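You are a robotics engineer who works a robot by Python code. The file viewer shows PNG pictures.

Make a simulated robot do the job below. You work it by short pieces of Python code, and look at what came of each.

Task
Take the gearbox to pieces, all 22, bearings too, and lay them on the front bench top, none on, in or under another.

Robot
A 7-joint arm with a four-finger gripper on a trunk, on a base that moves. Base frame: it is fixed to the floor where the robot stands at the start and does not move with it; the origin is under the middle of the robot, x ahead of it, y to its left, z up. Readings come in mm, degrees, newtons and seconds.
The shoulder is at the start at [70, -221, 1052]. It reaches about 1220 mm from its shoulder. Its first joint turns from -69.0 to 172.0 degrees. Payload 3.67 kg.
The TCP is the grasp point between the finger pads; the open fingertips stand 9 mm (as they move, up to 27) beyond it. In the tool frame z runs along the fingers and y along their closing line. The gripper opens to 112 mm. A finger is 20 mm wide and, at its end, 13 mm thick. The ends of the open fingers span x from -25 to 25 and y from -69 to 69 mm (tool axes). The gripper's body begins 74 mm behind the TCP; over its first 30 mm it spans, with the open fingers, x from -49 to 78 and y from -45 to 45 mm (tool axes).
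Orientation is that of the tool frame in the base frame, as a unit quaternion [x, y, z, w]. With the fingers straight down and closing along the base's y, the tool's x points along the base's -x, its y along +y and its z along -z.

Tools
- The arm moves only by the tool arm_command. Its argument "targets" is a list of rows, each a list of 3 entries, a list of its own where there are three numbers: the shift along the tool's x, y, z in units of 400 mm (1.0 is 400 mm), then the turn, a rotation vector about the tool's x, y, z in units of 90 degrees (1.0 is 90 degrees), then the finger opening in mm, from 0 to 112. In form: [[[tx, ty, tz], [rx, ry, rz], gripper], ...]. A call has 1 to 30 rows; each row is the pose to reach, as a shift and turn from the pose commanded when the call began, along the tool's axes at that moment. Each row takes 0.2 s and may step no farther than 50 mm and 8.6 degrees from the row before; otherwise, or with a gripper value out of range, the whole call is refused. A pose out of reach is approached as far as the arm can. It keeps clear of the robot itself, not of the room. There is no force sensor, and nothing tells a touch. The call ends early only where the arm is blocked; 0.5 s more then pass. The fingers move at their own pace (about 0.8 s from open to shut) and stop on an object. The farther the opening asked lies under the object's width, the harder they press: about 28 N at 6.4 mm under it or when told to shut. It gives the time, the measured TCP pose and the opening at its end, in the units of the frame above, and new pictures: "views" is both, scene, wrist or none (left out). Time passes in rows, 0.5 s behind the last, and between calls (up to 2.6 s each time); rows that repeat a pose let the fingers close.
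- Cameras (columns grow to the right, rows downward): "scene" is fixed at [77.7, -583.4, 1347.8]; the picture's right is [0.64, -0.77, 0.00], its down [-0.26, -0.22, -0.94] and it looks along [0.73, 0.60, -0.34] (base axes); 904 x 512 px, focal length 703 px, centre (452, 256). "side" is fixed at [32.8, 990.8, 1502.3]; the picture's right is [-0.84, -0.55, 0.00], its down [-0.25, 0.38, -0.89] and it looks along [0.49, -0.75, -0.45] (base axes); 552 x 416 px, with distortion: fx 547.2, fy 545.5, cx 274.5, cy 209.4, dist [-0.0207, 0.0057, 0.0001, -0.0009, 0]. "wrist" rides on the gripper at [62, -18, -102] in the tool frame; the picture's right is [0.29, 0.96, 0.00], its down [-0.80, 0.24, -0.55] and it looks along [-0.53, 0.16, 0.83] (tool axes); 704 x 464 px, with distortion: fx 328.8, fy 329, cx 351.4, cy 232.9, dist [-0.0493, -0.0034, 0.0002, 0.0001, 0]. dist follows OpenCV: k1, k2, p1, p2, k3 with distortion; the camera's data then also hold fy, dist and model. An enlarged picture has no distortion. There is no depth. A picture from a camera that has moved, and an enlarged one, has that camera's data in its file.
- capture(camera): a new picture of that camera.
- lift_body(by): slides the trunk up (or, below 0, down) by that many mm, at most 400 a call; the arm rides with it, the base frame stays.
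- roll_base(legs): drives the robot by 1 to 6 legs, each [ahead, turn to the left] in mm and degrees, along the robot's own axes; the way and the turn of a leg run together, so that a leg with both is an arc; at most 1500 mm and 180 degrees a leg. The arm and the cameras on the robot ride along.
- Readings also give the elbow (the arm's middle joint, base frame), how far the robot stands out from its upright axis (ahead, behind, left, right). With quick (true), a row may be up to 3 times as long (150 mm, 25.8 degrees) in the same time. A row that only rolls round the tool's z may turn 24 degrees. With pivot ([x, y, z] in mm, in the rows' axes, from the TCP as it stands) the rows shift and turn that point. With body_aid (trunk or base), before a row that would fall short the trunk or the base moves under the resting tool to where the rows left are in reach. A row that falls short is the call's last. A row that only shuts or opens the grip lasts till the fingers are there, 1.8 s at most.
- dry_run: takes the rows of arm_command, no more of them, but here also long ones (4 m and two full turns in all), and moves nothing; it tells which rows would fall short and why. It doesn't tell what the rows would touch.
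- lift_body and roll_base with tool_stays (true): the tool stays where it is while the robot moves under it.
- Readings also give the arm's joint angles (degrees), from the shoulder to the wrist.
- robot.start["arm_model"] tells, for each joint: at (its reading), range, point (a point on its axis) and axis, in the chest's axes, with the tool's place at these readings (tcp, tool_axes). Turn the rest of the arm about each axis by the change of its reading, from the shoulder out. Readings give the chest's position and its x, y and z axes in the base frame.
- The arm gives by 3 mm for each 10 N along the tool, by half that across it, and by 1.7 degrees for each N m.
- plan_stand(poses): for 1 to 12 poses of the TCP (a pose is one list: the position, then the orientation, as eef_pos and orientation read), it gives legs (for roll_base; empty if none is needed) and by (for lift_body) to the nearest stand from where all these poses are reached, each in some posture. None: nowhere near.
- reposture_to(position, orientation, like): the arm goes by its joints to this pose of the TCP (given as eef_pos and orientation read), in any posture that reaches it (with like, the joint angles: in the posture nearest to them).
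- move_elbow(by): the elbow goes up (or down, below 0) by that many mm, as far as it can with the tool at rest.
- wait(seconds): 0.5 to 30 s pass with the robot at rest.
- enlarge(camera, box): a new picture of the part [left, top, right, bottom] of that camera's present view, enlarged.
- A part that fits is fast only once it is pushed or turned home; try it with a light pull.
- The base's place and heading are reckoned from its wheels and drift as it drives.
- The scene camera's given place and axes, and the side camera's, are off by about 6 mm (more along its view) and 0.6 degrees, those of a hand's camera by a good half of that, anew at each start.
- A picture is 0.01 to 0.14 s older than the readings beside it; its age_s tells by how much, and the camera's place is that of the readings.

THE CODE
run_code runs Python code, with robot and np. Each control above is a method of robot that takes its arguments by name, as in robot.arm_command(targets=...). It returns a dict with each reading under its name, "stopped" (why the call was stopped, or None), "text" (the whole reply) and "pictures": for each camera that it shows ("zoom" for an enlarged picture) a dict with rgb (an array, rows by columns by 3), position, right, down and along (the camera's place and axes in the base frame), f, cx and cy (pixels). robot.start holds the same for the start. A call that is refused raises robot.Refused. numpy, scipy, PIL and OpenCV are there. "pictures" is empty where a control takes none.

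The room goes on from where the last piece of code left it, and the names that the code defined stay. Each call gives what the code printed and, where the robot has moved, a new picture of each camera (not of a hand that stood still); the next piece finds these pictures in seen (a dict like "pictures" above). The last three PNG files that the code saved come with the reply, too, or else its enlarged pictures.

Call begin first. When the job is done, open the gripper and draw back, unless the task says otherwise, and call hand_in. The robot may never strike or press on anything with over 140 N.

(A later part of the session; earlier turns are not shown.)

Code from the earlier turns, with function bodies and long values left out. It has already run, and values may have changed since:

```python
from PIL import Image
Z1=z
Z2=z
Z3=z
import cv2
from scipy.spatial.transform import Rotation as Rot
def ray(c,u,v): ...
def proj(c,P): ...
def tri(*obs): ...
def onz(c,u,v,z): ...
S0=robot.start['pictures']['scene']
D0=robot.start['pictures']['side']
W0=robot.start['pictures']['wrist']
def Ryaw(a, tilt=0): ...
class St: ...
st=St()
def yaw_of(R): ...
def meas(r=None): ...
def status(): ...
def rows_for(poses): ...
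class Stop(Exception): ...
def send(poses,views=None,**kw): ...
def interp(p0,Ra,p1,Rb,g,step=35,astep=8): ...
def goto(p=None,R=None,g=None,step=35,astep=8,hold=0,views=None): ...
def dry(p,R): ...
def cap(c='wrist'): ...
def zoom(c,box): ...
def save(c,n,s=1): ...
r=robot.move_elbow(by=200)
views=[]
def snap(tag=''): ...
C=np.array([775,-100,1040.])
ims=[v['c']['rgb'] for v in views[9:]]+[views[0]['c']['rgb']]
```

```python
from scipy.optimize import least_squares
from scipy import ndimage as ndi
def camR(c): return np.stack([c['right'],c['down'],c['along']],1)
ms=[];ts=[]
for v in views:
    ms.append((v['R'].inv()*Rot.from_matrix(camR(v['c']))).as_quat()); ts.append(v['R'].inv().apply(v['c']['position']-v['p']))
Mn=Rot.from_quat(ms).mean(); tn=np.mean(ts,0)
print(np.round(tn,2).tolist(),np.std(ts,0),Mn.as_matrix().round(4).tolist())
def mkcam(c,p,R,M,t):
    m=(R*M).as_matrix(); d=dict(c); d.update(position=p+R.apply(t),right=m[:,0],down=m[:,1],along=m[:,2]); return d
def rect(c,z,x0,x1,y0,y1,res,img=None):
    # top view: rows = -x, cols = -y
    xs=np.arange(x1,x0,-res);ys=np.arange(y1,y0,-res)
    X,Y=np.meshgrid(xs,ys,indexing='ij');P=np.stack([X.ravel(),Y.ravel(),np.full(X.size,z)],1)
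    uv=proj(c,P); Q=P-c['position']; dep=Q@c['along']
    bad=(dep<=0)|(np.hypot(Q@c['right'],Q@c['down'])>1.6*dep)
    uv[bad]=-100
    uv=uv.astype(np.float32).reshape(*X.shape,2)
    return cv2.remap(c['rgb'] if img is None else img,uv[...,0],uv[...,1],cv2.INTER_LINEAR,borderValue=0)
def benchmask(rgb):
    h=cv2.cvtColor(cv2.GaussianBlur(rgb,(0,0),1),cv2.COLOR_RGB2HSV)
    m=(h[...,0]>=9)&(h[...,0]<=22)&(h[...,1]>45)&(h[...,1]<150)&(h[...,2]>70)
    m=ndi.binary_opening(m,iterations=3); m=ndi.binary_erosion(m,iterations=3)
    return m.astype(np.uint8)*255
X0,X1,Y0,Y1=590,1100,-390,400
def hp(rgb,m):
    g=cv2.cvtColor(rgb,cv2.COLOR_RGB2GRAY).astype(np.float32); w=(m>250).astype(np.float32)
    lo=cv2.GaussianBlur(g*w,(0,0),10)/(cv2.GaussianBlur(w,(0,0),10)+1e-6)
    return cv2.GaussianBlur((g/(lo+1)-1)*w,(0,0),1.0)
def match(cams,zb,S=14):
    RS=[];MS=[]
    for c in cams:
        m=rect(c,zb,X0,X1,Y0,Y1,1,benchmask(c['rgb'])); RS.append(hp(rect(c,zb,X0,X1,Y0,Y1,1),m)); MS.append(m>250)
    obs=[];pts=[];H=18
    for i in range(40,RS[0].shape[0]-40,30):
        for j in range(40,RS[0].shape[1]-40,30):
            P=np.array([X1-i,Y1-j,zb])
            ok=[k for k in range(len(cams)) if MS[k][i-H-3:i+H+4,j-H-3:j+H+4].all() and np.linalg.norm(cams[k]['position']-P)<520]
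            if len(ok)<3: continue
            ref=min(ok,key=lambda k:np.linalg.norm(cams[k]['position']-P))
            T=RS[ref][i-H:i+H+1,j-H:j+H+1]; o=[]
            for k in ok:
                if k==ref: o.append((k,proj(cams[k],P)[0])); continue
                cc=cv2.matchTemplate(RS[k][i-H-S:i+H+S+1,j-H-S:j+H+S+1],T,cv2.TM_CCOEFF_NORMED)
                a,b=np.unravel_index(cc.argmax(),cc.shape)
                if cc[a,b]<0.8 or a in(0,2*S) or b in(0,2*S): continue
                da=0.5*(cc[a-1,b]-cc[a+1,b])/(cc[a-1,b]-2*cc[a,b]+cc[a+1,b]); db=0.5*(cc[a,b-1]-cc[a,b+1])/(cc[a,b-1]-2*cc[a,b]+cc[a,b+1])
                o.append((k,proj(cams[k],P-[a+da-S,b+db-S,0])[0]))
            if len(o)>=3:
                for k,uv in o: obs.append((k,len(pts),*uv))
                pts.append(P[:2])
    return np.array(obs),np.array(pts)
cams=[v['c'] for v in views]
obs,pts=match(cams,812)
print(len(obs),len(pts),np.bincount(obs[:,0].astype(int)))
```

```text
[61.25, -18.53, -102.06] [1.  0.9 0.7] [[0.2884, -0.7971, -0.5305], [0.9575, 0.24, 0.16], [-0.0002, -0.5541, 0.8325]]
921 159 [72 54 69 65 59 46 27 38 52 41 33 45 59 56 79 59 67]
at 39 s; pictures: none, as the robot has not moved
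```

```python
def bluemask(rgb):
    h=cv2.cvtColor(rgb,cv2.COLOR_RGB2HSV)
    return ((h[...,0]>100)&(h[...,0]<118)&(h[...,1]>110)&(h[...,2]>110)).astype(np.uint8)*255
def ringfit(c,P,Rr=20,res=0.1):
    m=rect(c,P[2],P[0]-Rr,P[0]+Rr,P[1]-Rr,P[1]+Rr,res,bluemask(c['rgb']))>127
    lab,n=ndi.label(m)
    if n==0: return None
    m=lab==(np.argmax(np.bincount(lab.ravel())[1:])+1)
    cs,_=cv2.findContours(m.astype(np.uint8),cv2.RETR_EXTERNAL,cv2.CHAIN_APPROX_NONE)
    q=cs[0][:,0,:].astype(float); hull=cv2.convexHull(cs[0])[:,0,:].astype(float)
    (cx,cy),r=cv2.minEnclosingCircle(cs[0])
    d=np.hypot(q[:,0]-cx,q[:,1]-cy); q=q[d>0.88*r]
    s=least_squares(lambda x:np.hypot(q[:,0]-x[0],q[:,1]-x[1])-x[2],[cx,cy,r],loss='soft_l1',f_scale=2).x
    return np.array([P[0]+Rr-s[1]*res,P[1]+Rr-s[0]*res,P[2]]),s[2]*res
PB=tri((views[0]['c'],372,211),(views[8]['c'],310,236),(views[16]['c'],383,201))[0];print(PB)
ring=[]
for k,c in enumerate(cams):
    f=ringfit(c,PB); ring.append(proj(c,f[0])[0]); print(k,f[0],round(f[1],2),end=' | ')
ring=np.array(ring)
def solve(obs,pts,ring,sp=0.7,sr=0.15):
    n=len(views);K=obs[:,0].astype(int);J=obs[:,1].astype(int)
    def build(x):
        dM=Rot.from_rotvec(x[0:3],degrees=True);dt=x[3:6];out=[]
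        for k,v in enumerate(views):
            c=v['c'];Rc=Rot.from_matrix(camR(c));Rt=Rc*Mn.inv();pt=c['position']-Rt.apply(tn)
            e=x[10+6*k:16+6*k]
            out.append(mkcam(c,pt+e[:3],Rot.from_rotvec(e[3:],degrees=True)*Rt,Mn*dM,tn+dt))
        return out
    def f(x):
        cs=build(x);zb=x[6];W=np.zeros((len(obs),2));res=[]
        wt=np.zeros(len(obs))
        for k,c in enumerate(cs):
            s=K==k;d=U[s]@camR(c).T;lam=(zb-c['position'][2])/d[:,2]
            W[s]=c['position'][:2]+d[:,:2]*lam[:,None]; wt[s]=329/lam*np.sqrt(np.abs(d[:,2])/np.linalg.norm(d,axis=1))
            res.append((proj(c,x[7:10])[0]-ring[k])/0.2)
        mu=np.stack([np.bincount(J,W[:,i]*wt**2)/np.bincount(J,wt**2) for i in(0,1)],1)
        res.append(((W-mu[J])*wt[:,None]/0.3).ravel())
        e=x[10:].reshape(n,6);res.append((e[:,:3]/sp).ravel());res.append((e[:,3:]/sr).ravel());res.append(x[:3]/0.5);res.append(x[3:6]/4)
        return np.concatenate(res)
    c=views[0]['c'];Km=np.array([[c['f'],0,c['cx']],[0,c['fy'],c['cy']],[0,0,1]])
    U=cv2.undistortPointsIter(obs[:,None,2:4].copy(),Km,np.array(c['dist']),None,None,(3,50,1e-9))[:,0];U=np.c_[U,np.ones(len(U))]
    x0=np.zeros(10+6*n);x0[6]=812;x0[7:10]=PB
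    s=least_squares(f,x0,loss='soft_l1',f_scale=2)
    cov=np.linalg.inv(s.jac.T@s.jac)
    print('\nrms',np.sqrt(np.mean(s.fun**2)),'x',np.round(s.x[:10],2).tolist(),'sd',np.sqrt(np.diag(cov))[:10].round(2).tolist())
    return s.x,build(s.x)
x,cams2=solve(obs,pts,ring)
obs,pts=match(cams2,x[6],6);PB=x[7:10]
ring=np.array([proj(c,ringfit(c,PB)[0])[0] for c in cams2])
x,cams2=solve(obs,pts,ring)
Mc=Mn*Rot.from_rotvec(x[:3],degrees=True);tc=tn+x[3:6];ZB=x[6];PB=x[7:10]
for k,v in enumerate(views):
    c=cams2[k];Rt=Rot.from_matrix(camR(c))*Mc.inv();pt=c['position']-Rt.apply(tc)
    print(k,'corr',x[10+6*k:13+6*k],x[13+6*k:16+6*k].round(2).tolist(),' true-cmd',pt-v['pc'],(Rt*v['Rc'].inv()).as_rotvec(degrees=True).round(2).tolist(),' true-read',pt-v['p'])
```

```text
[784.  -67.  946.7]
0 [783.4 -67.8 946.7] 15.4 | 1 [784.1 -66.1 946.7] 15.71 | 2 [785.2 -66.5 946.7] 15.46 | 3 [783.6 -68.5 946.7] 15.54 | 4 [781.6 -68.4 946.7] 15.42 | 5 [780.9 -65.3 946.7] 15.26 | 6 [780.7 -63.  946.7] 15.13 | 7 [783.  -62.8 946.7] 15.4 | 8 [784.9 -65.2 946.7] 15.59 | 9 [785.5 -66.7 946.7] 15.2 | 10 [781.6 -61.5 946.7] 15.28 | 11 [778.1 -69.2 946.7] 15.2 | 12 [785.2 -65.5 946.7] 15.18 | 13 [781.  -64.4 946.7] 15.41 | 14 [782.5 -70.5 946.7] 15.43 | 15 [782.8 -64.5 946.7] 15.58 | 16 [784.5 -66.1 946.7] 15.3 | 
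rms 0.3358370562670957 x [0.09, -0.37, -0.19, -2.07, 3.86, 0.58, 820.22, 782.63, -66.95, 953.76] sd [0.04, 0.07, 0.12, 0.84, 0.32, 2.22, 1.01, 0.23, 0.34, 0.88]

rms 0.31566240261555584 x [0.09, -0.37, -0.2, -2.08, 3.87, 0.53, 820.15, 782.64, -66.94, 953.78] sd [0.04, 0.07, 0.12, 0.84, 0.32, 2.22, 1.01, 0.23, 0.34, 0.88]
0 corr [ 1.3  0.5 -0.6] [0.11, -0.07, 0.0]  true-cmd [1.7 0.1 0.4] [0.15, -0.01, -0.03]  true-read [ 0.7 -0.4 -0.2]
1 corr [ 1.5  0.1 -0.1] [-0.05, 0.0, 0.07]  true-cmd [ 0.6 -0.7 -0.3] [0.08, 0.1, 0.09]  true-read [0.6 0.5 0.9]
2 corr [-0.5 -0.8  0.5] [-0.0, -0.07, 0.1]  true-cmd [ 0.7 -0.4  0.6] [0.05, 0.01, -0.14]  true-read [ 0.   0.2 -1.2]
3 corr [ 0.2  0.1 -1.5] [0.03, -0.04, -0.03]  true-cmd [1.  0.3 0.2] [0.07, 0.14, 0.1]  true-read [-0.4 -0.7 -0.7]
4 corr [-0.3  0.4 -0.6] [0.1, 0.01, 0.0]  true-cmd [-0.   1.1  0.6] [0.11, 0.23, 0.15]  true-read [-0.6  0.   0.3]
5 corr [-0.5 -0.5 -0.1] [0.04, -0.04, -0.03]  true-cmd [0.6 0.9 1.1] [0.12, 0.15, -0.02]  true-read [ 0.9 -0.6 -0.4]
6 corr [ 0.4 -0.9  0.2] [0.02, -0.0, -0.04]  true-cmd [1.4 0.4 0.9] [0.22, 0.11, 0.15]  true-read [ 0.9  0.2 -0.2]
7 corr [-0.2 -0.2 -0.1] [-0.04, 0.02, -0.01]  true-cmd [1.  0.5 0.7] [0.1, -0.18, 0.06]  true-read [ 1.7 -1.2  0.5]
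8 corr [-0.3  0.8  0.3] [0.05, -0.04, -0.04]  true-cmd [0.2 0.1 1.2] [-0.01, -0.24, -0.17]  true-read [0.8 0.7 0.4]
9 corr [-0.2 -0.1  1.5] [0.05, -0.14, -0.02]  true-cmd [-0.2  0.1  1.9] [-0.16, -0.04, -0.09]  true-read [-0.2  0.2  0.2]
10 corr [-0.1 -0.1  0.3] [0.08, 0.0, 0.04]  true-cmd [ 0.7 -0.6 -0.2] [0.07, -0.07, 0.03]  true-read [0.3 0.1 0.5]
11 corr [ 0.7  0.7 -1.1] [0.04, 0.02, -0.09]  true-cmd [1.3 1.6 1.1] [0.05, 0.14, -0.01]  true-read [-0.5 -0.6  0.2]
12 corr [-0.6  0.1  0.3] [-0.05, -0.11, 0.07]  true-cmd [-0.  -0.8  0.6] [0.04, -0.35, -0.25]  true-read [0.6 1.7 0.7]
13 corr [-1.1 -0.   1.2] [0.01, 0.04, -0.05]  true-cmd [ 0.6 -0.4  1.2] [0.42, -0.13, 0.01]  true-read [ 0.6  0.4 -0. ]
14 corr [-0.3  0.4 -0.6] [-0.05, 0.0, -0.05]  true-cmd [0.7 1.2 0.7] [0.22, 0.14, 0.08]  true-read [ 1.3 -0.3 -0.1]
15 corr [0.9 0.1 0.6] [0.05, -0.07, 0.0]  true-cmd [ 1.  -1.1  0.1] [-0.09, -0.18, 0.15]  true-read [1.1 0.9 0.3]
16 corr [-0.1 -0.6 -0.4] [0.02, -0.04, 0.08]  true-cmd [-1.  -0.9 -0.6] [0.02, 0.03, 0.08]  true-read [-0.  -0.7 -0.6]
at 39 s; pictures: none, as the robot has not moved
```

```python
from PIL import ImageDraw
def toolcam(c,M=None,t=None):
    M=Mc if M is None else M; t=tc if t is None else t
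    return mkcam(c,np.zeros(3),Rot.identity(),M,t)
def draw(c,polys,col=(255,0,0),img=None,s=1):
    im=img if img is not None else Image.fromarray(c['rgb']).resize((int(c['rgb'].shape[1]*s),int(c['rgb'].shape[0]*s)),Image.LANCZOS)
    d=ImageDraw.Draw(im)
    for P in polys:
        uv=(proj(c,P)+0.5)*s-0.5
        if len(uv)==1: d.ellipse([uv[0,0]-2,uv[0,1]-2,uv[0,0]+2,uv[0,1]+2],outline=col)
        else: d.line([tuple(a) for a in uv],fill=col,width=1)
    return im
def pads(g,zt=9,L=35):
    o=[]
    for s in(-1,1):
        for a,b in((5,25),(-25,-5)):
            o.append([[a,s*g/2,zt-L],[a,s*g/2,zt],[b,s*g/2,zt],[b,s*g/2,zt-L]])
    return o
za=zoom('wrist',[40,70,300,290]);zb_=zoom('wrist',[420,170,660,400])
print({a:b for a,b in za.items() if a!='rgb'},za['rgb'].shape)
for z,n in((za,'a.png'),(zb_,'b.png')):
    im=draw(toolcam(z),pads(112),s=1.5); im=draw(toolcam(z,Mn,tn),pads(112),(255,255,0),im,s=1.5); im.save(n)
```

```text
{'position': array([ 659.5, -133.8, 1206.8]), 'right': array([-0.3,  1. ,  0. ]), 'down': array([0.8, 0.2, 0.6]), 'along': array([ 0.5,  0.2, -0.8]), 'f': 642.6, 'cx': 730.1, 'cy': 342.9, 'age_s': 0.023} (461, 704, 3)
at 39 s; pictures: a.png, b.png
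```

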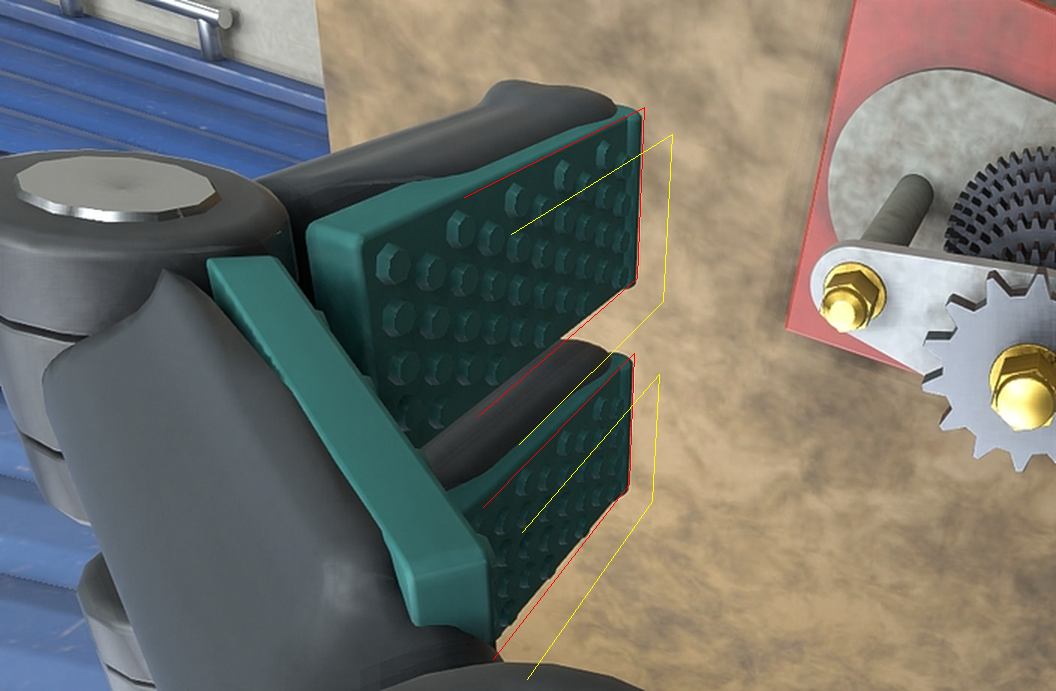

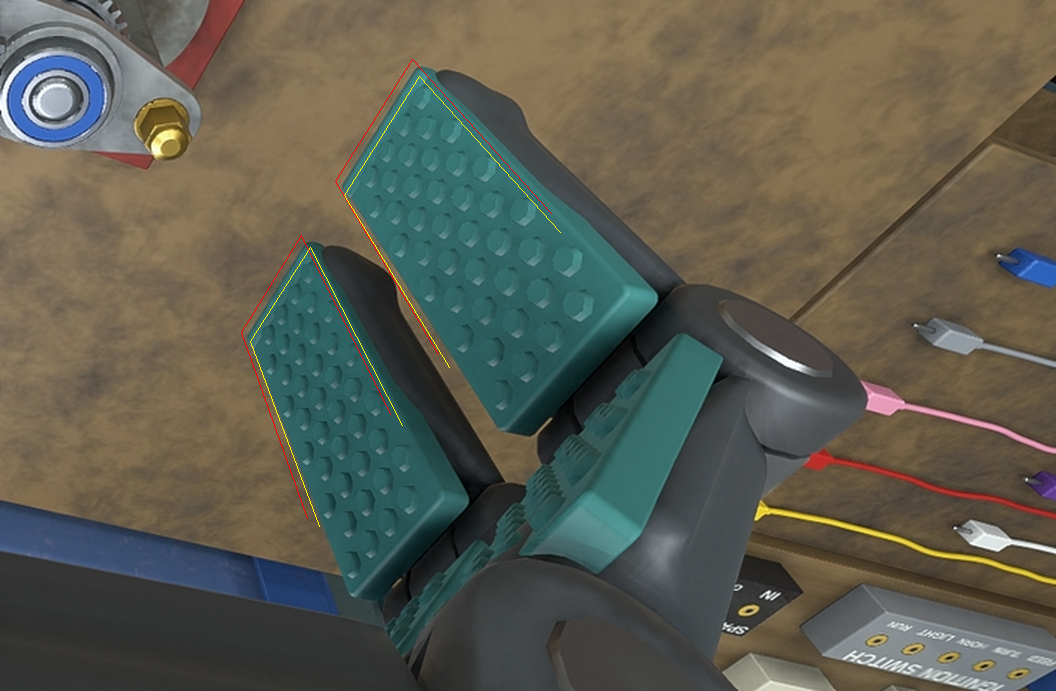

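```python
fz={}
for g in [90,70,50,35,20,10,0]:
    goto(g=g,hold=2); print(g,st.r['finger_gap'])
    fz[g]=(zoom('wrist',[150,90,550,350]),st.r['finger_gap'])
def tipz(g):
    # first guess: a parallel linkage
    L=55.;y0=15.5
    return 27-L+np.sqrt(L*L-(g/2-y0)**2)
ims=[]
for g,(z,gm) in fz.items():
    ims.append(np.array(draw(toolcam(z),pads(gm,tipz(gm)))))
ims.append(ims[-1]*0)
save(np.vstack([np.hstack(ims[0:2]),np.hstack(ims[2:4])]),'a.png');save(np.vstack([np.hstack(ims[4:6]),np.hstack(ims[6:8])]),'b.png')
print([round(tipz(g),1) for g in [112,90,70,50,35,20,10,0]])
```

```text
90 90.3
70 69.8
50 50.2
35 34.8
20 19.9
10 9.6
0 0.1
[np.float64(9.2), np.float64(18.4), np.float64(23.4), np.float64(26.2), np.float64(27.0), np.float64(26.7), np.float64(26.0), np.float64(24.8)]
at 46 s; pictures: scene, wrist, side, a.png, b.png
```

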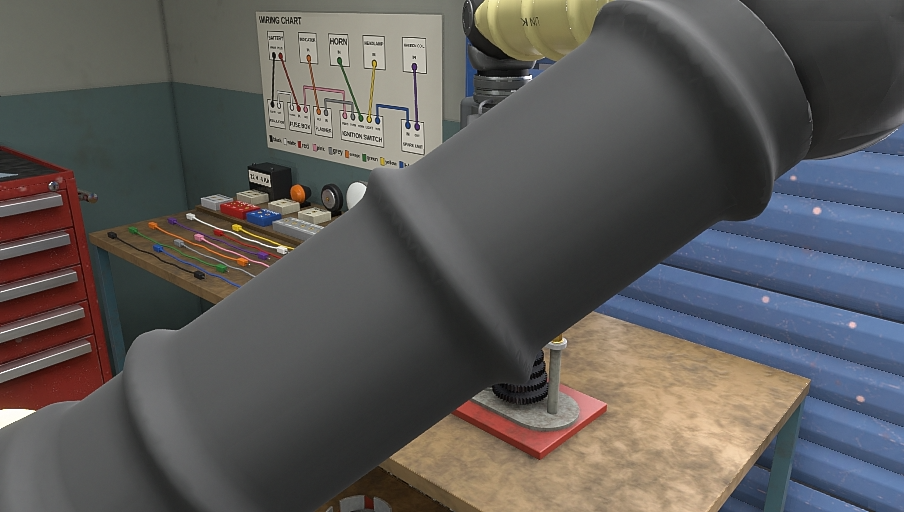

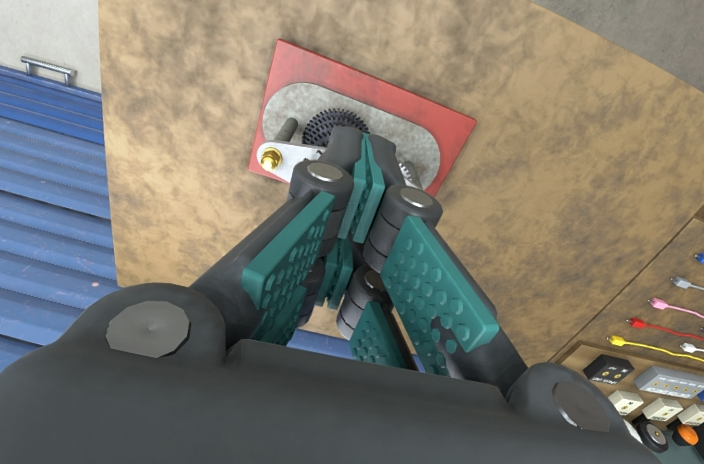

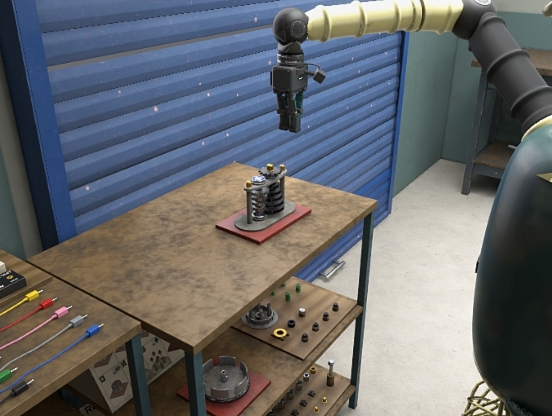

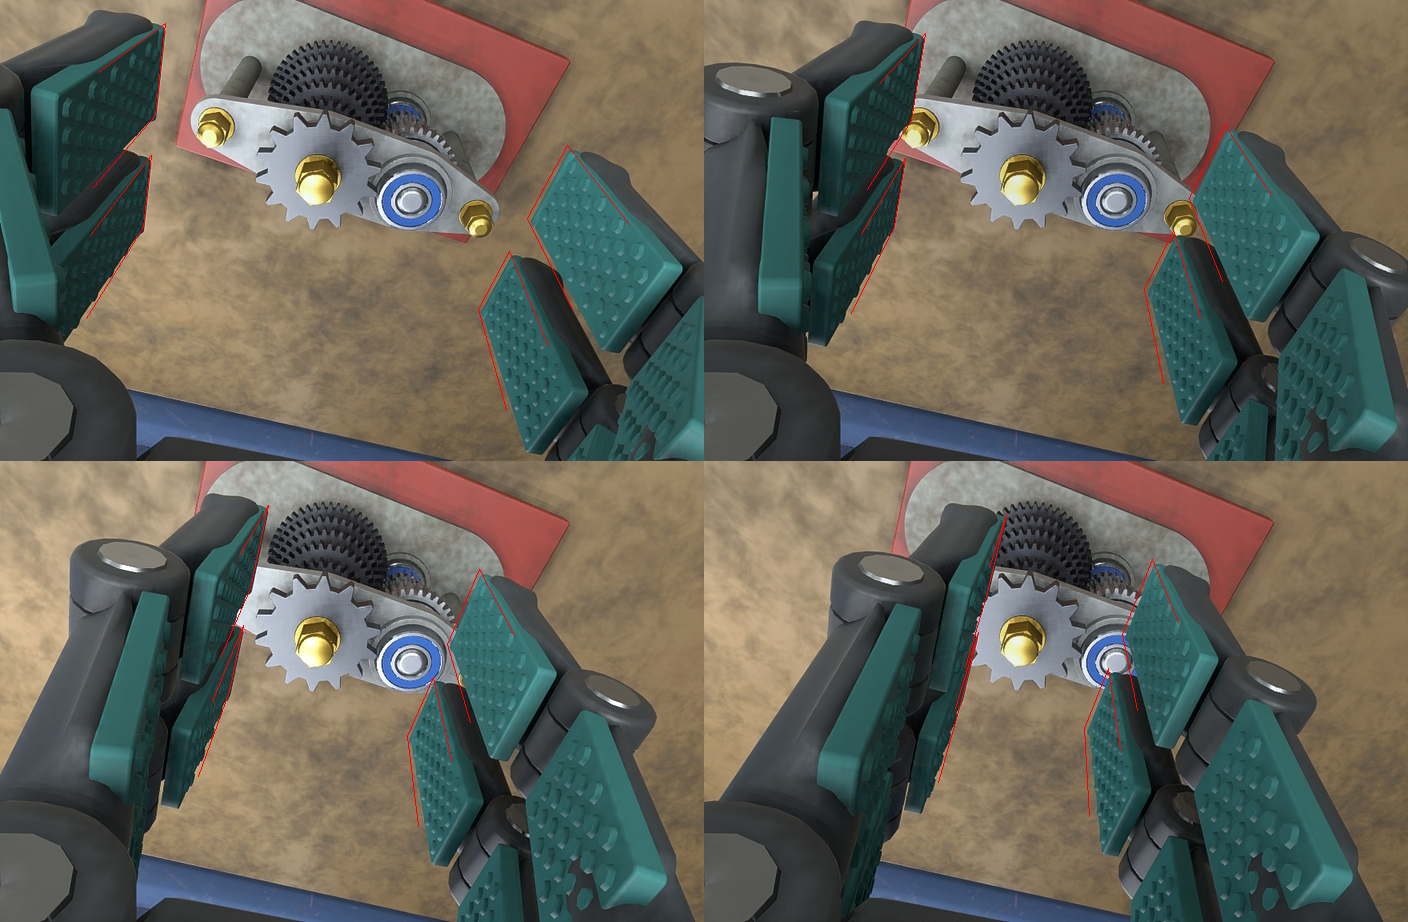

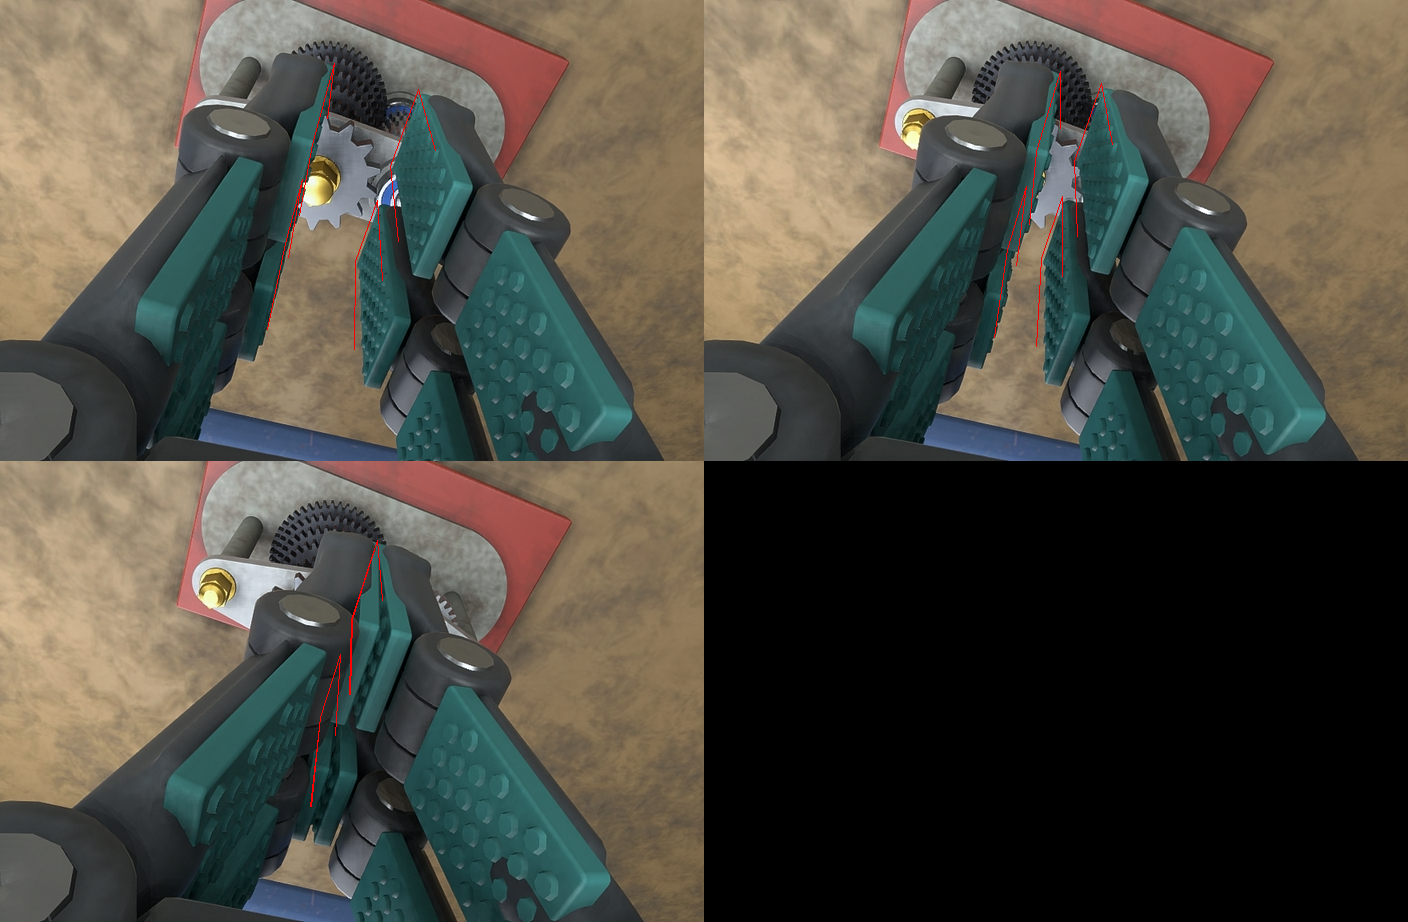

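```python
goto(g=112,hold=2)
r=robot.move_elbow(by=150); st.r=r; print(r['elbow'])
acc=0;wsum=0;accC=0
for c in cams2:
    m=rect(c,ZB,X0,X1,Y0,Y1,1,benchmask(c['rgb']))
    im=rect(c,ZB,X0,X1,Y0,Y1,1)
    xs=np.arange(X1,X0,-1.);ys=np.arange(Y1,Y0,-1.);X,Y=np.meshgrid(xs,ys,indexing='ij')
    d=np.sqrt((X-c['position'][0])**2+(Y-c['position'][1])**2+(ZB-c['position'][2])**2)
    w=np.clip(ndi.distance_transform_edt(m>250)/8,0,1)*(300/d)**6
    acc=acc+hp(im,m)*w;wsum=wsum+w;accC=accC+im*w[...,None]
MAP=(acc/(wsum+1e-9)).astype(np.float32);MAPM=wsum>0.01
save(np.clip(128+MAP*600,0,255).astype(np.uint8),'a.png',1.3)
def mapmatch(c,S=14,H=20,stepp=24,thr=0.7,blur=0):
    m=rect(c,ZB,X0,X1,Y0,Y1,1,benchmask(c['rgb'])); I=hp(rect(c,ZB,X0,X1,Y0,Y1,1),m); m=m>250
    Mp=MAP if not blur else cv2.GaussianBlur(MAP,(0,0),blur)
    P3=[];UV=[]
    for i in range(H+S+1,I.shape[0]-H-S-1,stepp):
        for j in range(H+S+1,I.shape[1]-H-S-1,stepp):
            if not(m[i-H:i+H+1,j-H:j+H+1].all() and MAPM[i-H-3:i+H+4,j-H-3:j+H+4].all()): continue
            cc=cv2.matchTemplate(Mp[i-H-S:i+H+S+1,j-H-S:j+H+S+1],I[i-H:i+H+1,j-H:j+H+1],cv2.TM_CCOEFF_NORMED)
            a,b=np.unravel_index(cc.argmax(),cc.shape)
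            if cc[a,b]<thr or a in(0,2*S) or b in(0,2*S): continue
            da=0.5*(cc[a-1,b]-cc[a+1,b])/(cc[a-1,b]-2*cc[a,b]+cc[a+1,b]); db=0.5*(cc[a,b-1]-cc[a,b+1])/(cc[a,b-1]-2*cc[a,b]+cc[a,b+1])
            P=np.array([X1-i,Y1-j,ZB]); UV.append(proj(c,P)[0]); P3.append(P-[a+da-S,b+db-S,0])
    return np.array(P3),np.array(UV)
def shiftcam(c,e):
    m=Rot.from_rotvec(e[3:6],degrees=True).as_matrix()@camR(c); d=dict(c); d.update(position=np.array(c['position'])+e[:3],right=m[:,0],down=m[:,1],along=m[:,2]); return d
def fitcam(c,P3,UV,sp,sr,extra=(),spx=0.3):
    def f(e):
        res=[((proj(shiftcam(c,e),P3)-UV)/spx).ravel(),e[:3]/sp,e[3:]/sr]
        for cz,P,uv,s in extra: res.append((proj(shiftcam(cz,e),P)[0]-uv)/s)
        return np.concatenate(res)
    s=least_squares(f,np.zeros(6),loss='soft_l1'); return s.x,np.median(np.abs(s.fun))*spx
for nm,c,cz,uv in(('scene',S0,Z1,None),('side',D0,Z3,None)):
    f=ringfit(cz,onz(cz,*( (293,146) if nm=='scene' else (205,121)),PB[2])); uv=proj(cz,f[0])[0]; print(nm,f,uv)
    e=np.zeros(6)
    for it,S in enumerate((30,8)):
        P3,UV=mapmatch(shiftcam(c,e),S=S,H=28,thr=0.65,blur=1.0)
        e,med=fitcam(c,P3,UV,8,0.6,[(cz,PB,uv,0.7)])
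        print(len(P3),np.round(e,2).tolist(),med,proj(shiftcam(cz,e),PB)[0]-uv)
    if nm=='scene': eS=e
    else: eD=e
```

```text
[330.4, -347.6, 1487.3]
scene (array([792.2, -67.5, 953.8]), np.float64(15.061864401732192)) [292.2 144.5]
238 [6.36, 7.73, -4.44, -0.14, 0.14, 0.21] 0.0443475481926896 [-2.4 -2.1]
283 [6.45, 7.7, -4.66, -0.13, 0.14, 0.22] 0.035349452827432515 [-2.4 -2.2]
side (array([760.6, -43. , 953.8]), np.float64(14.020180887815503)) [205.9 120.4]
260 [-2.93, -1.46, -1.47, -0.48, -0.29, 0.32] 0.0351704165823179 [-1.4 -1.4]
324 [-3.23, -1.46, -1.33, -0.47, -0.3, 0.32] 0.027198542385136193 [-1.6 -1.4]
at 50 s; pictures: scene, wrist, side, a.png
```

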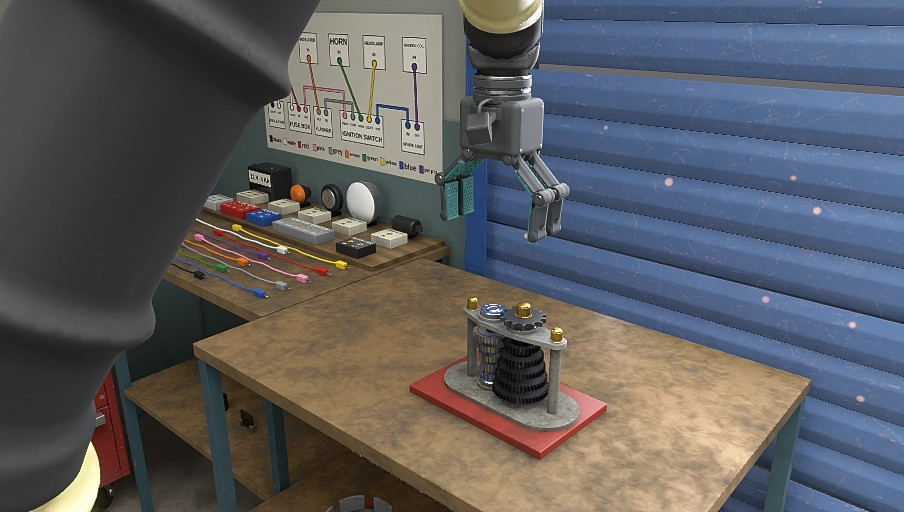

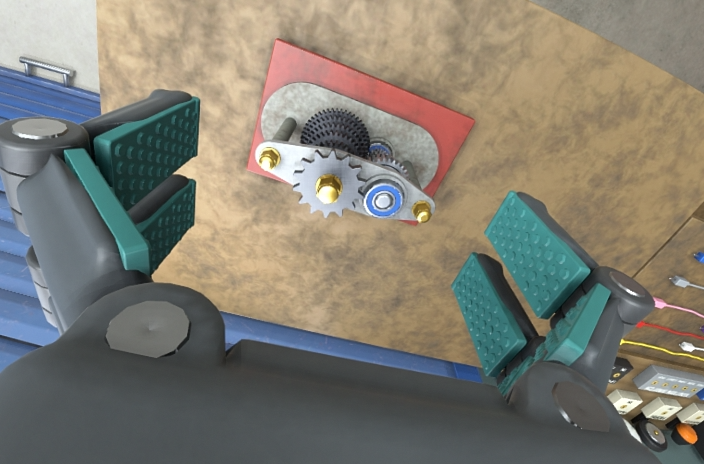

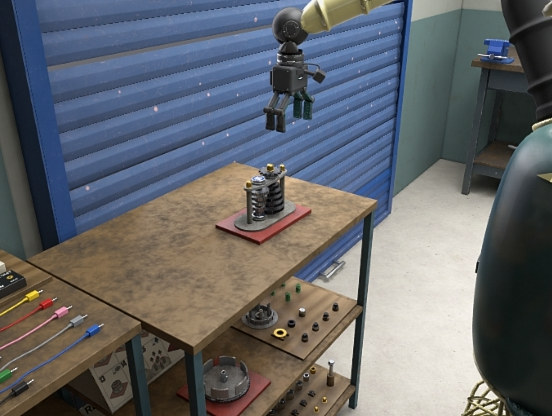

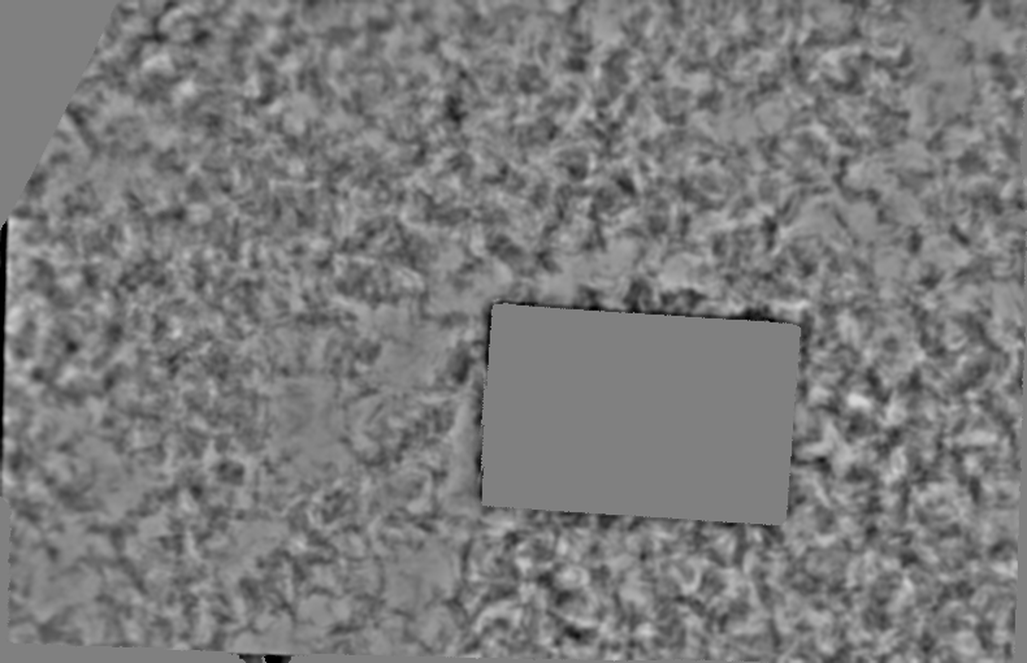

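```python
FB={'scene':S0['f'],'side':D0['f'],'wrist':W0['f']}
def fixz(z,nm):
    d=dict(z); s=z['f']/FB[nm]; d['cx']=z['cx']+0.5*s-0.5; d['cy']=z['cy']+0.5*s-0.5; return d
def fixedcam(c,nm):
    return shiftcam(fixz(c,nm),eS if nm=='scene' else eD)
def wristloc(verbose=True):
    c=cap('wrist'); Rt=Rot.from_matrix(camR(c))*Mn.inv(); pt=c['position']-Rt.apply(tn)
    c=mkcam(c,pt,Rt,Mc,tc)
    P3,UV=mapmatch(c,S=7,H=16,stepp=18,thr=0.8)
    if len(P3)>=6:
        e,med=fitcam(c,P3,UV,1.0,0.15); c=shiftcam(c,e)
    else: e=None;med=None
    Rt=Rot.from_matrix(camR(c))*Mc.inv(); pt=c['position']-Rt.apply(tc)
    c['tp']=pt;c['tR']=Rt;st.w=c
    if verbose: print('loc n',len(P3),'med',med and round(med,2),'tcp',pt,'vs cmd',pt-st.p,(Rt*st.R.inv()).as_rotvec(degrees=True).round(2).tolist())
    return c
def zoomat(nm,P,half,w=None):
    base={'scene':fixedcam(S0,'scene'),'side':fixedcam(D0,'side')}.get(nm) or w or st.w
    uv=proj(base,P)[0]; dep=(np.array(P)-base['position'])@base['along']; h=half*base['f']/dep
    H,W=base['rgb'].shape[:2]; hw=h*W/H
    box=[max(0,uv[0]-hw),max(0,uv[1]-h),min(W,uv[0]+hw),min(H,uv[1]+h)]
    z=zoom(nm,box)
    if nm=='wrist':
        z=fixz(z,nm); z.update({k:base[k] for k in('position','right','down','along')}); return z
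    return fixedcam(z,nm)
def circ(c,r,z,n=48):
    a=np.linspace(0,2*np.pi,n+1); return np.stack([c[0]+r*np.cos(a),c[1]+r*np.sin(a),np.full(n+1,z)],1)
Z1c,Z2c,Z3c=fixedcam(Z1,'scene'),fixedcam(Z2,'scene'),fixedcam(Z3,'side')
print('nutL',tri((Z1c,134,56),(Z3c,298/2,276/2)))
print('nutC',tri((Z1c,517,102),(Z3c,553/2,76/2)))
print('nutR',tri((Z1c,767,289),(Z3c,698/2,80/2)))
print('shaftL',tri((Z1c,293,137),(Z3c,412/2,236/2)))
print('flangeL',tri((Z1c,133,134),(Z3c,299/2,338/2)))
print('flangeC',tri((Z1c,515,184),(Z3c,553/2,139/2)))
print('flangeR',tri((Z1c,764,374),(Z3c,697/2,141/2)))
print('bench corners',[onz(fixedcam(S0,'scene'),u,v,ZB) for u,v in((195,345),(811,380),(421,259))],[onz(fixedcam(D0,'side'),u,v,ZB) for u,v in((377,200),(194,347),(236,162),(28,259))])
print('board',tri((fixedcam(S0,'scene'),410,386),(fixedcam(D0,'side'),260,240)),tri((fixedcam(S0,'scene'),541,452),(fixedcam(D0,'side'),311,209)))
goto([790,-100,1030],Ryaw(0,20),hold=3)
w=wristloc()
zt=zoomat('wrist',[780,-100,955],58); save(zt,'a.png',1.6)
```

```text
nutL (array([785.6, -28.4, 959.3]), array([0.2, 0.2]))
nutC (array([ 779.6, -116.1,  977.1]), array([0.1, 0.1]))
nutR (array([ 775.9, -169.2,  959.6]), array([0.1, 0.1]))
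shaftL (array([783. , -66.7, 955.3]), array([0.1, 0.1]))
flangeL (array([785.6, -28.6, 944.3]), array([0.3, 0.3]))
flangeC (array([ 779.8, -116.3,  961.9]), array([0.1, 0.1]))
flangeR (array([ 776.1, -169.5,  944.3]), array([0.1, 0.1]))
bench corners [array([600.8, 393.2, 820.1]), array([1117.3, -400.5,  820.1]), array([1131.6,  382.4,  820.1])] [array([ 581.1, -382.3,  820.1]), array([598.1, 405.1, 820.1]), array([1110.6, -398.6,  820.1]), array([1136.9,  385.7,  820.1])]
board (array([713.7,  24.1, 833.9]), array([1.1, 1.1])) (array([ 700.2, -201.8,  832.7]), array([0.7, 0.7]))
loc n 227 med 0.05 tcp [ 791.5 -100.7 1032. ] vs cmd [ 1.5 -0.7  2. ] [0.01, 0.13, 0.17]
at 51 s; pictures: scene, wrist, side, a.png
```

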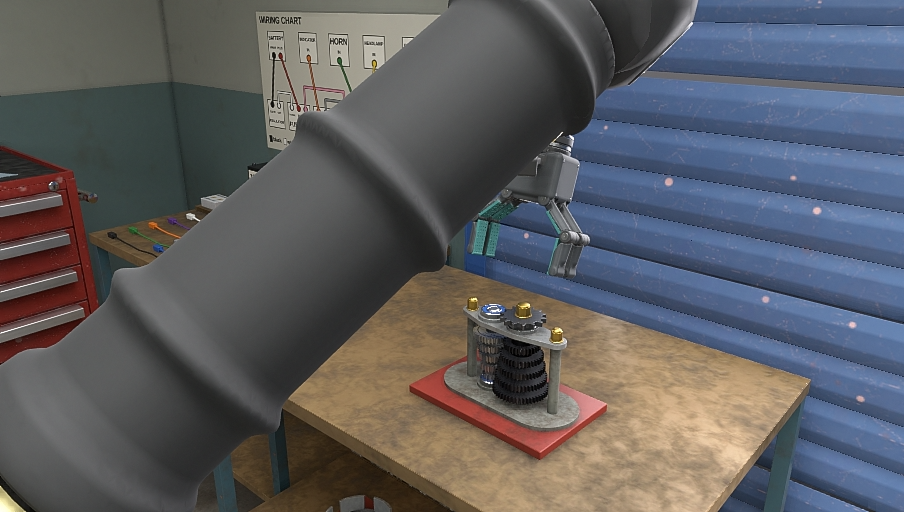

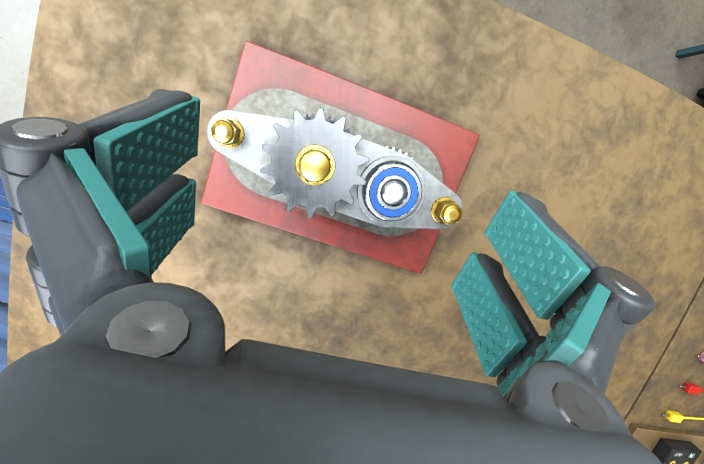

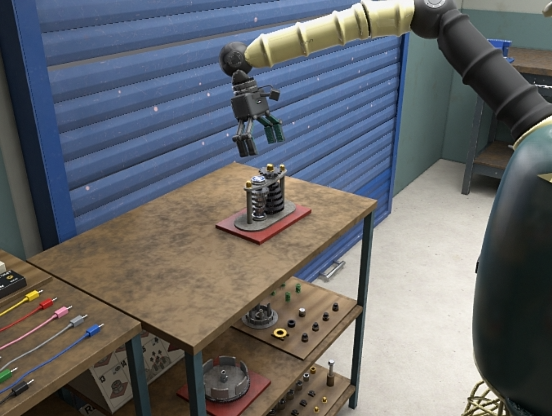

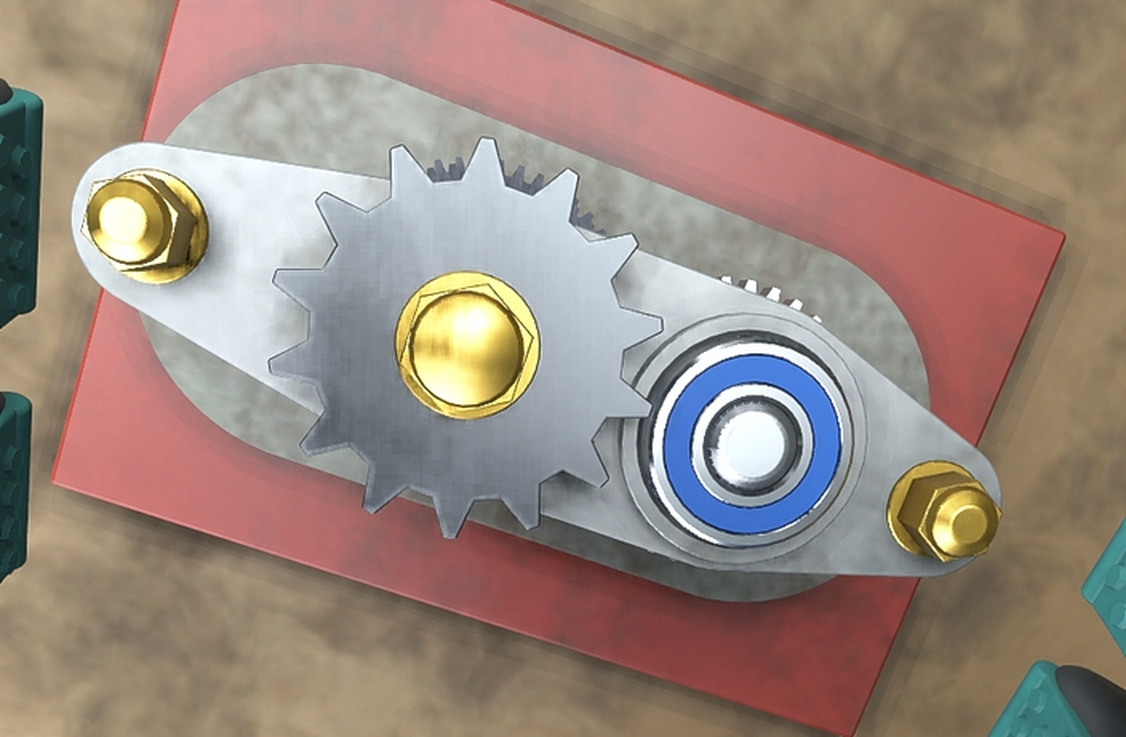

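```python
NL=np.array([785.6,-28.5]);NR=np.array([776.0,-169.4]);SB=np.array([779.7,-116.2]);SA=np.array([782.9,-66.7])
def hexa(c,af,z,ang):
    # ang: direction (deg from +x) of a flat's normal
    a=np.radians(ang+30+60*np.arange(7)); r=af/np.sqrt(3)
    return np.stack([c[0]+r*np.cos(a),c[1]+r*np.sin(a),np.full(7,z)],1)
def polar(P,c): d=P[:2]-c; return round(float(np.hypot(*d)),1),round(float(np.degrees(np.arctan2(d[1],d[0]))%60),1)
for nm,c,z,pp in (('C',SB,973,[(424,291),(487,284),(530,337),(504,394),(439,403),(401,348)]),('R',NR,956,[(95,181),(147,177),(172,222),(147,265),(83,224)]),('L',NL,956,[(943,487),(985,491),(923,522),(947,561),(986,560)])):
    Q=np.array([onz(zt,u/1.6,v/1.6,z) for u,v in pp]); print(nm,Q.mean(0),[polar(q,c) for q in Q])
def zat(c,u,v,ctr,r):
    # height at which the ray meets the near side of an upright cylinder
    o,d=ray(c,u,v); a=d[:2]@d[:2]; b=2*d[:2]@(o[:2]-ctr); cc=(o[:2]-ctr)@(o[:2]-ctr)-r*r
    t=(-b-np.sqrt(max(0,b*b-4*a*cc)))/(2*a); return o+t*d
print('C hex',zat(Z1c,533,141,SB,10),zat(Z1c,533,204,SB,10))
print('R hex',zat(Z1c,785,329,NR,8),zat(Z1c,785,391,NR,8),'plate',zat(Z1c,775,419,NR,13),zat(Z1c,775,450,NR,13))
print('tooth',zat(Z1c,515,269,SB,32),zat(Z1c,515,301,SB,32),'boss',zat(Z1c,513,311,SB,21.5),zat(Z1c,513,334,SB,21.5))
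print('bearing',zat(Z1c,293,190,SA,18.5),zat(Z1c,293,217,SA,18.5),zat(Z1c,293,226,SA,21.5),zat(Z1c,293,249,SA,21.5))
tips=[(487,138),(572,170),(636,240),(662,325),(649,411),(603,484),(532,528),(450,538),(368,510),(301,448),(269,365),(274,274),(320,196),(397,146)]
Q=np.array([onz(zt,u/1.6,v/1.6,961) for u,v in tips]);print(Q.mean(0),np.hypot(*(Q[:,:2]-SB).T),np.degrees(np.arctan2(*(Q[:,1::-1]-SB[::-1]).T)))
```

```text
C [ 778.8 -116.6  973. ] [(10.0, 50.2), (9.8, 56.5), (9.5, 57.5), (8.2, 56.9), (8.5, 47.6), (9.2, 43.6)]
R [ 774.8 -169.5  956. ] [(7.2, 51.8), (7.3, 48.8), (6.4, 46.8), (6.5, 35.6), (6.6, 48.4)]
L [786.  -29.1 956. ] [(7.2, 46.1), (6.6, 41.1), (6.7, 43.7), (6.9, 59.6), (8.2, 53.2)]
C hex [ 773.3 -123.9  974.3] [ 773.6 -124.1  962.6]
R hex [ 771.2 -175.8  956.3] [ 771.7 -176.2  944.9] plate [ 766.1 -177.9  942.5] [ 766.3 -178.1  936.8]
tooth [ 753.4 -134.4  961. ] [ 753.5 -134.5  955.1] boss [ 762.1 -128.5  948.2] [ 762.2 -128.7  943.9]
bearing [768.1 -77.8 953.5] [768.2 -77.9 948.3] [765.8 -79.7 947.9] [765.8 -79.7 943.5]
[ 779.4 -116.2  961. ] [30.4 30.6 30.5 30.4 30.  30.1 30.1 30.1 29.9 30.1 30.  30.3 30.3 30.4] [-171.1  163.8  137.4  112.1   86.5   60.3   34.7    9.4  -16.7  -43.5  -69.   -94.7 -120.2 -145.9]
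at 51 s; pictures: none, as the robot has not moved
```

```python
st.yaw=0.
def mv(p=None,yaw=None,g=None,step=35,astep=None,hold=0):
    p=st.p.copy() if p is None else np.array(p,float); yaw=st.yaw if yaw is None else yaw; g=st.g if g is None else g
    d=np.linalg.norm(p-st.p)
    if astep is None: astep=20 if d<1e-6 else 8
    n=int(max(1,np.ceil(d/step),np.ceil(abs(yaw-st.yaw)/astep)))
    ps=[(st.p+(p-st.p)*k/n,Ryaw(st.yaw+(yaw-st.yaw)*k/n),g) for k in range(1,n+1)]
    ps+=[ps[-1]]*hold
    y0=st.yaw
    try: r=send(ps)
    except Stop:
        ym=yaw_of(st.R); st.yaw=ym+360*np.round(((y0+yaw)/2-ym)/360); raise
    st.yaw=yaw; return r
def grip(g,hold=2):
    r=mv(g=g,hold=hold); return r['finger_gap']
def elbow_up(by=150):
    r=robot.move_elbow(by=by); st.r=r; return r['elbow']
def look(P,half=40,names=('scene','side','wrist'),polys=None,loc=True):
    out=[]
    for nm in names:
        if nm=='wrist' and loc: wristloc()
        z=zoomat(nm,P,half); out.append(z)
        s={'scene':1,'side':1.5,'wrist':1.3}[nm]
        draw(z,polys or [],s=s).save('z_'+nm+'.png')
    return out
SB=np.array([779.6,-116.2])
goto([*SB,1030],Ryaw(0)); 
print(elbow_up())
mv(yaw=-278,g=30,hold=1); status()
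mv([*SB,1010],hold=3); status(); w=wristloc()
st.off=st.p-w['tp']; print(st.off)
mv(np.array([*SB,991.0])+st.off,step=8,hold=3); status()
zs=look([*SB,968],35)
```

```text
[377.5, -262.8, 1469.5]
t 57.9 pos [ 779.1 -116.  1030. ] err [-0.5  0.2  0. ] roterr [0.06, -0.25, -0.28] yaw 81.7 gap 29.6 q [148.0, 5.0, 17.1, 92.7, 164.6, 58.2, 118.7] stop None
t 59.0 pos [ 780.5 -114.4 1009.9] err [ 0.9  1.8 -0.1] roterr [0.06, -0.25, -0.19] yaw 81.8 gap 29.6 q [146.0, 7.1, 19.5, 93.4, 160.3, 57.0, 121.8] stop None
loc n 166 med 0.08 tcp [ 781.1 -115.2 1009.4] vs cmd [ 1.5  1.  -0.6] [0.11, -0.27, -0.12]
[-1.5 -1.   0.6]
t 60.3 pos [ 778.4 -116.8  992.5] err [0.3 0.4 0.9] roterr [0.06, -0.25, -0.19] yaw 81.8 gap 29.6 q [143.9, 10.5, 23.0, 94.4, 154.2, 56.9, 126.4] stop None
loc n 148 med 0.1 tcp [ 779.  -116.8  992.5] vs cmd [0.9 0.4 0.8] [0.09, -0.23, -0.14]
at 60 s; pictures: scene, wrist, side, z_scene.png, z_side.png, z_wrist.png
```

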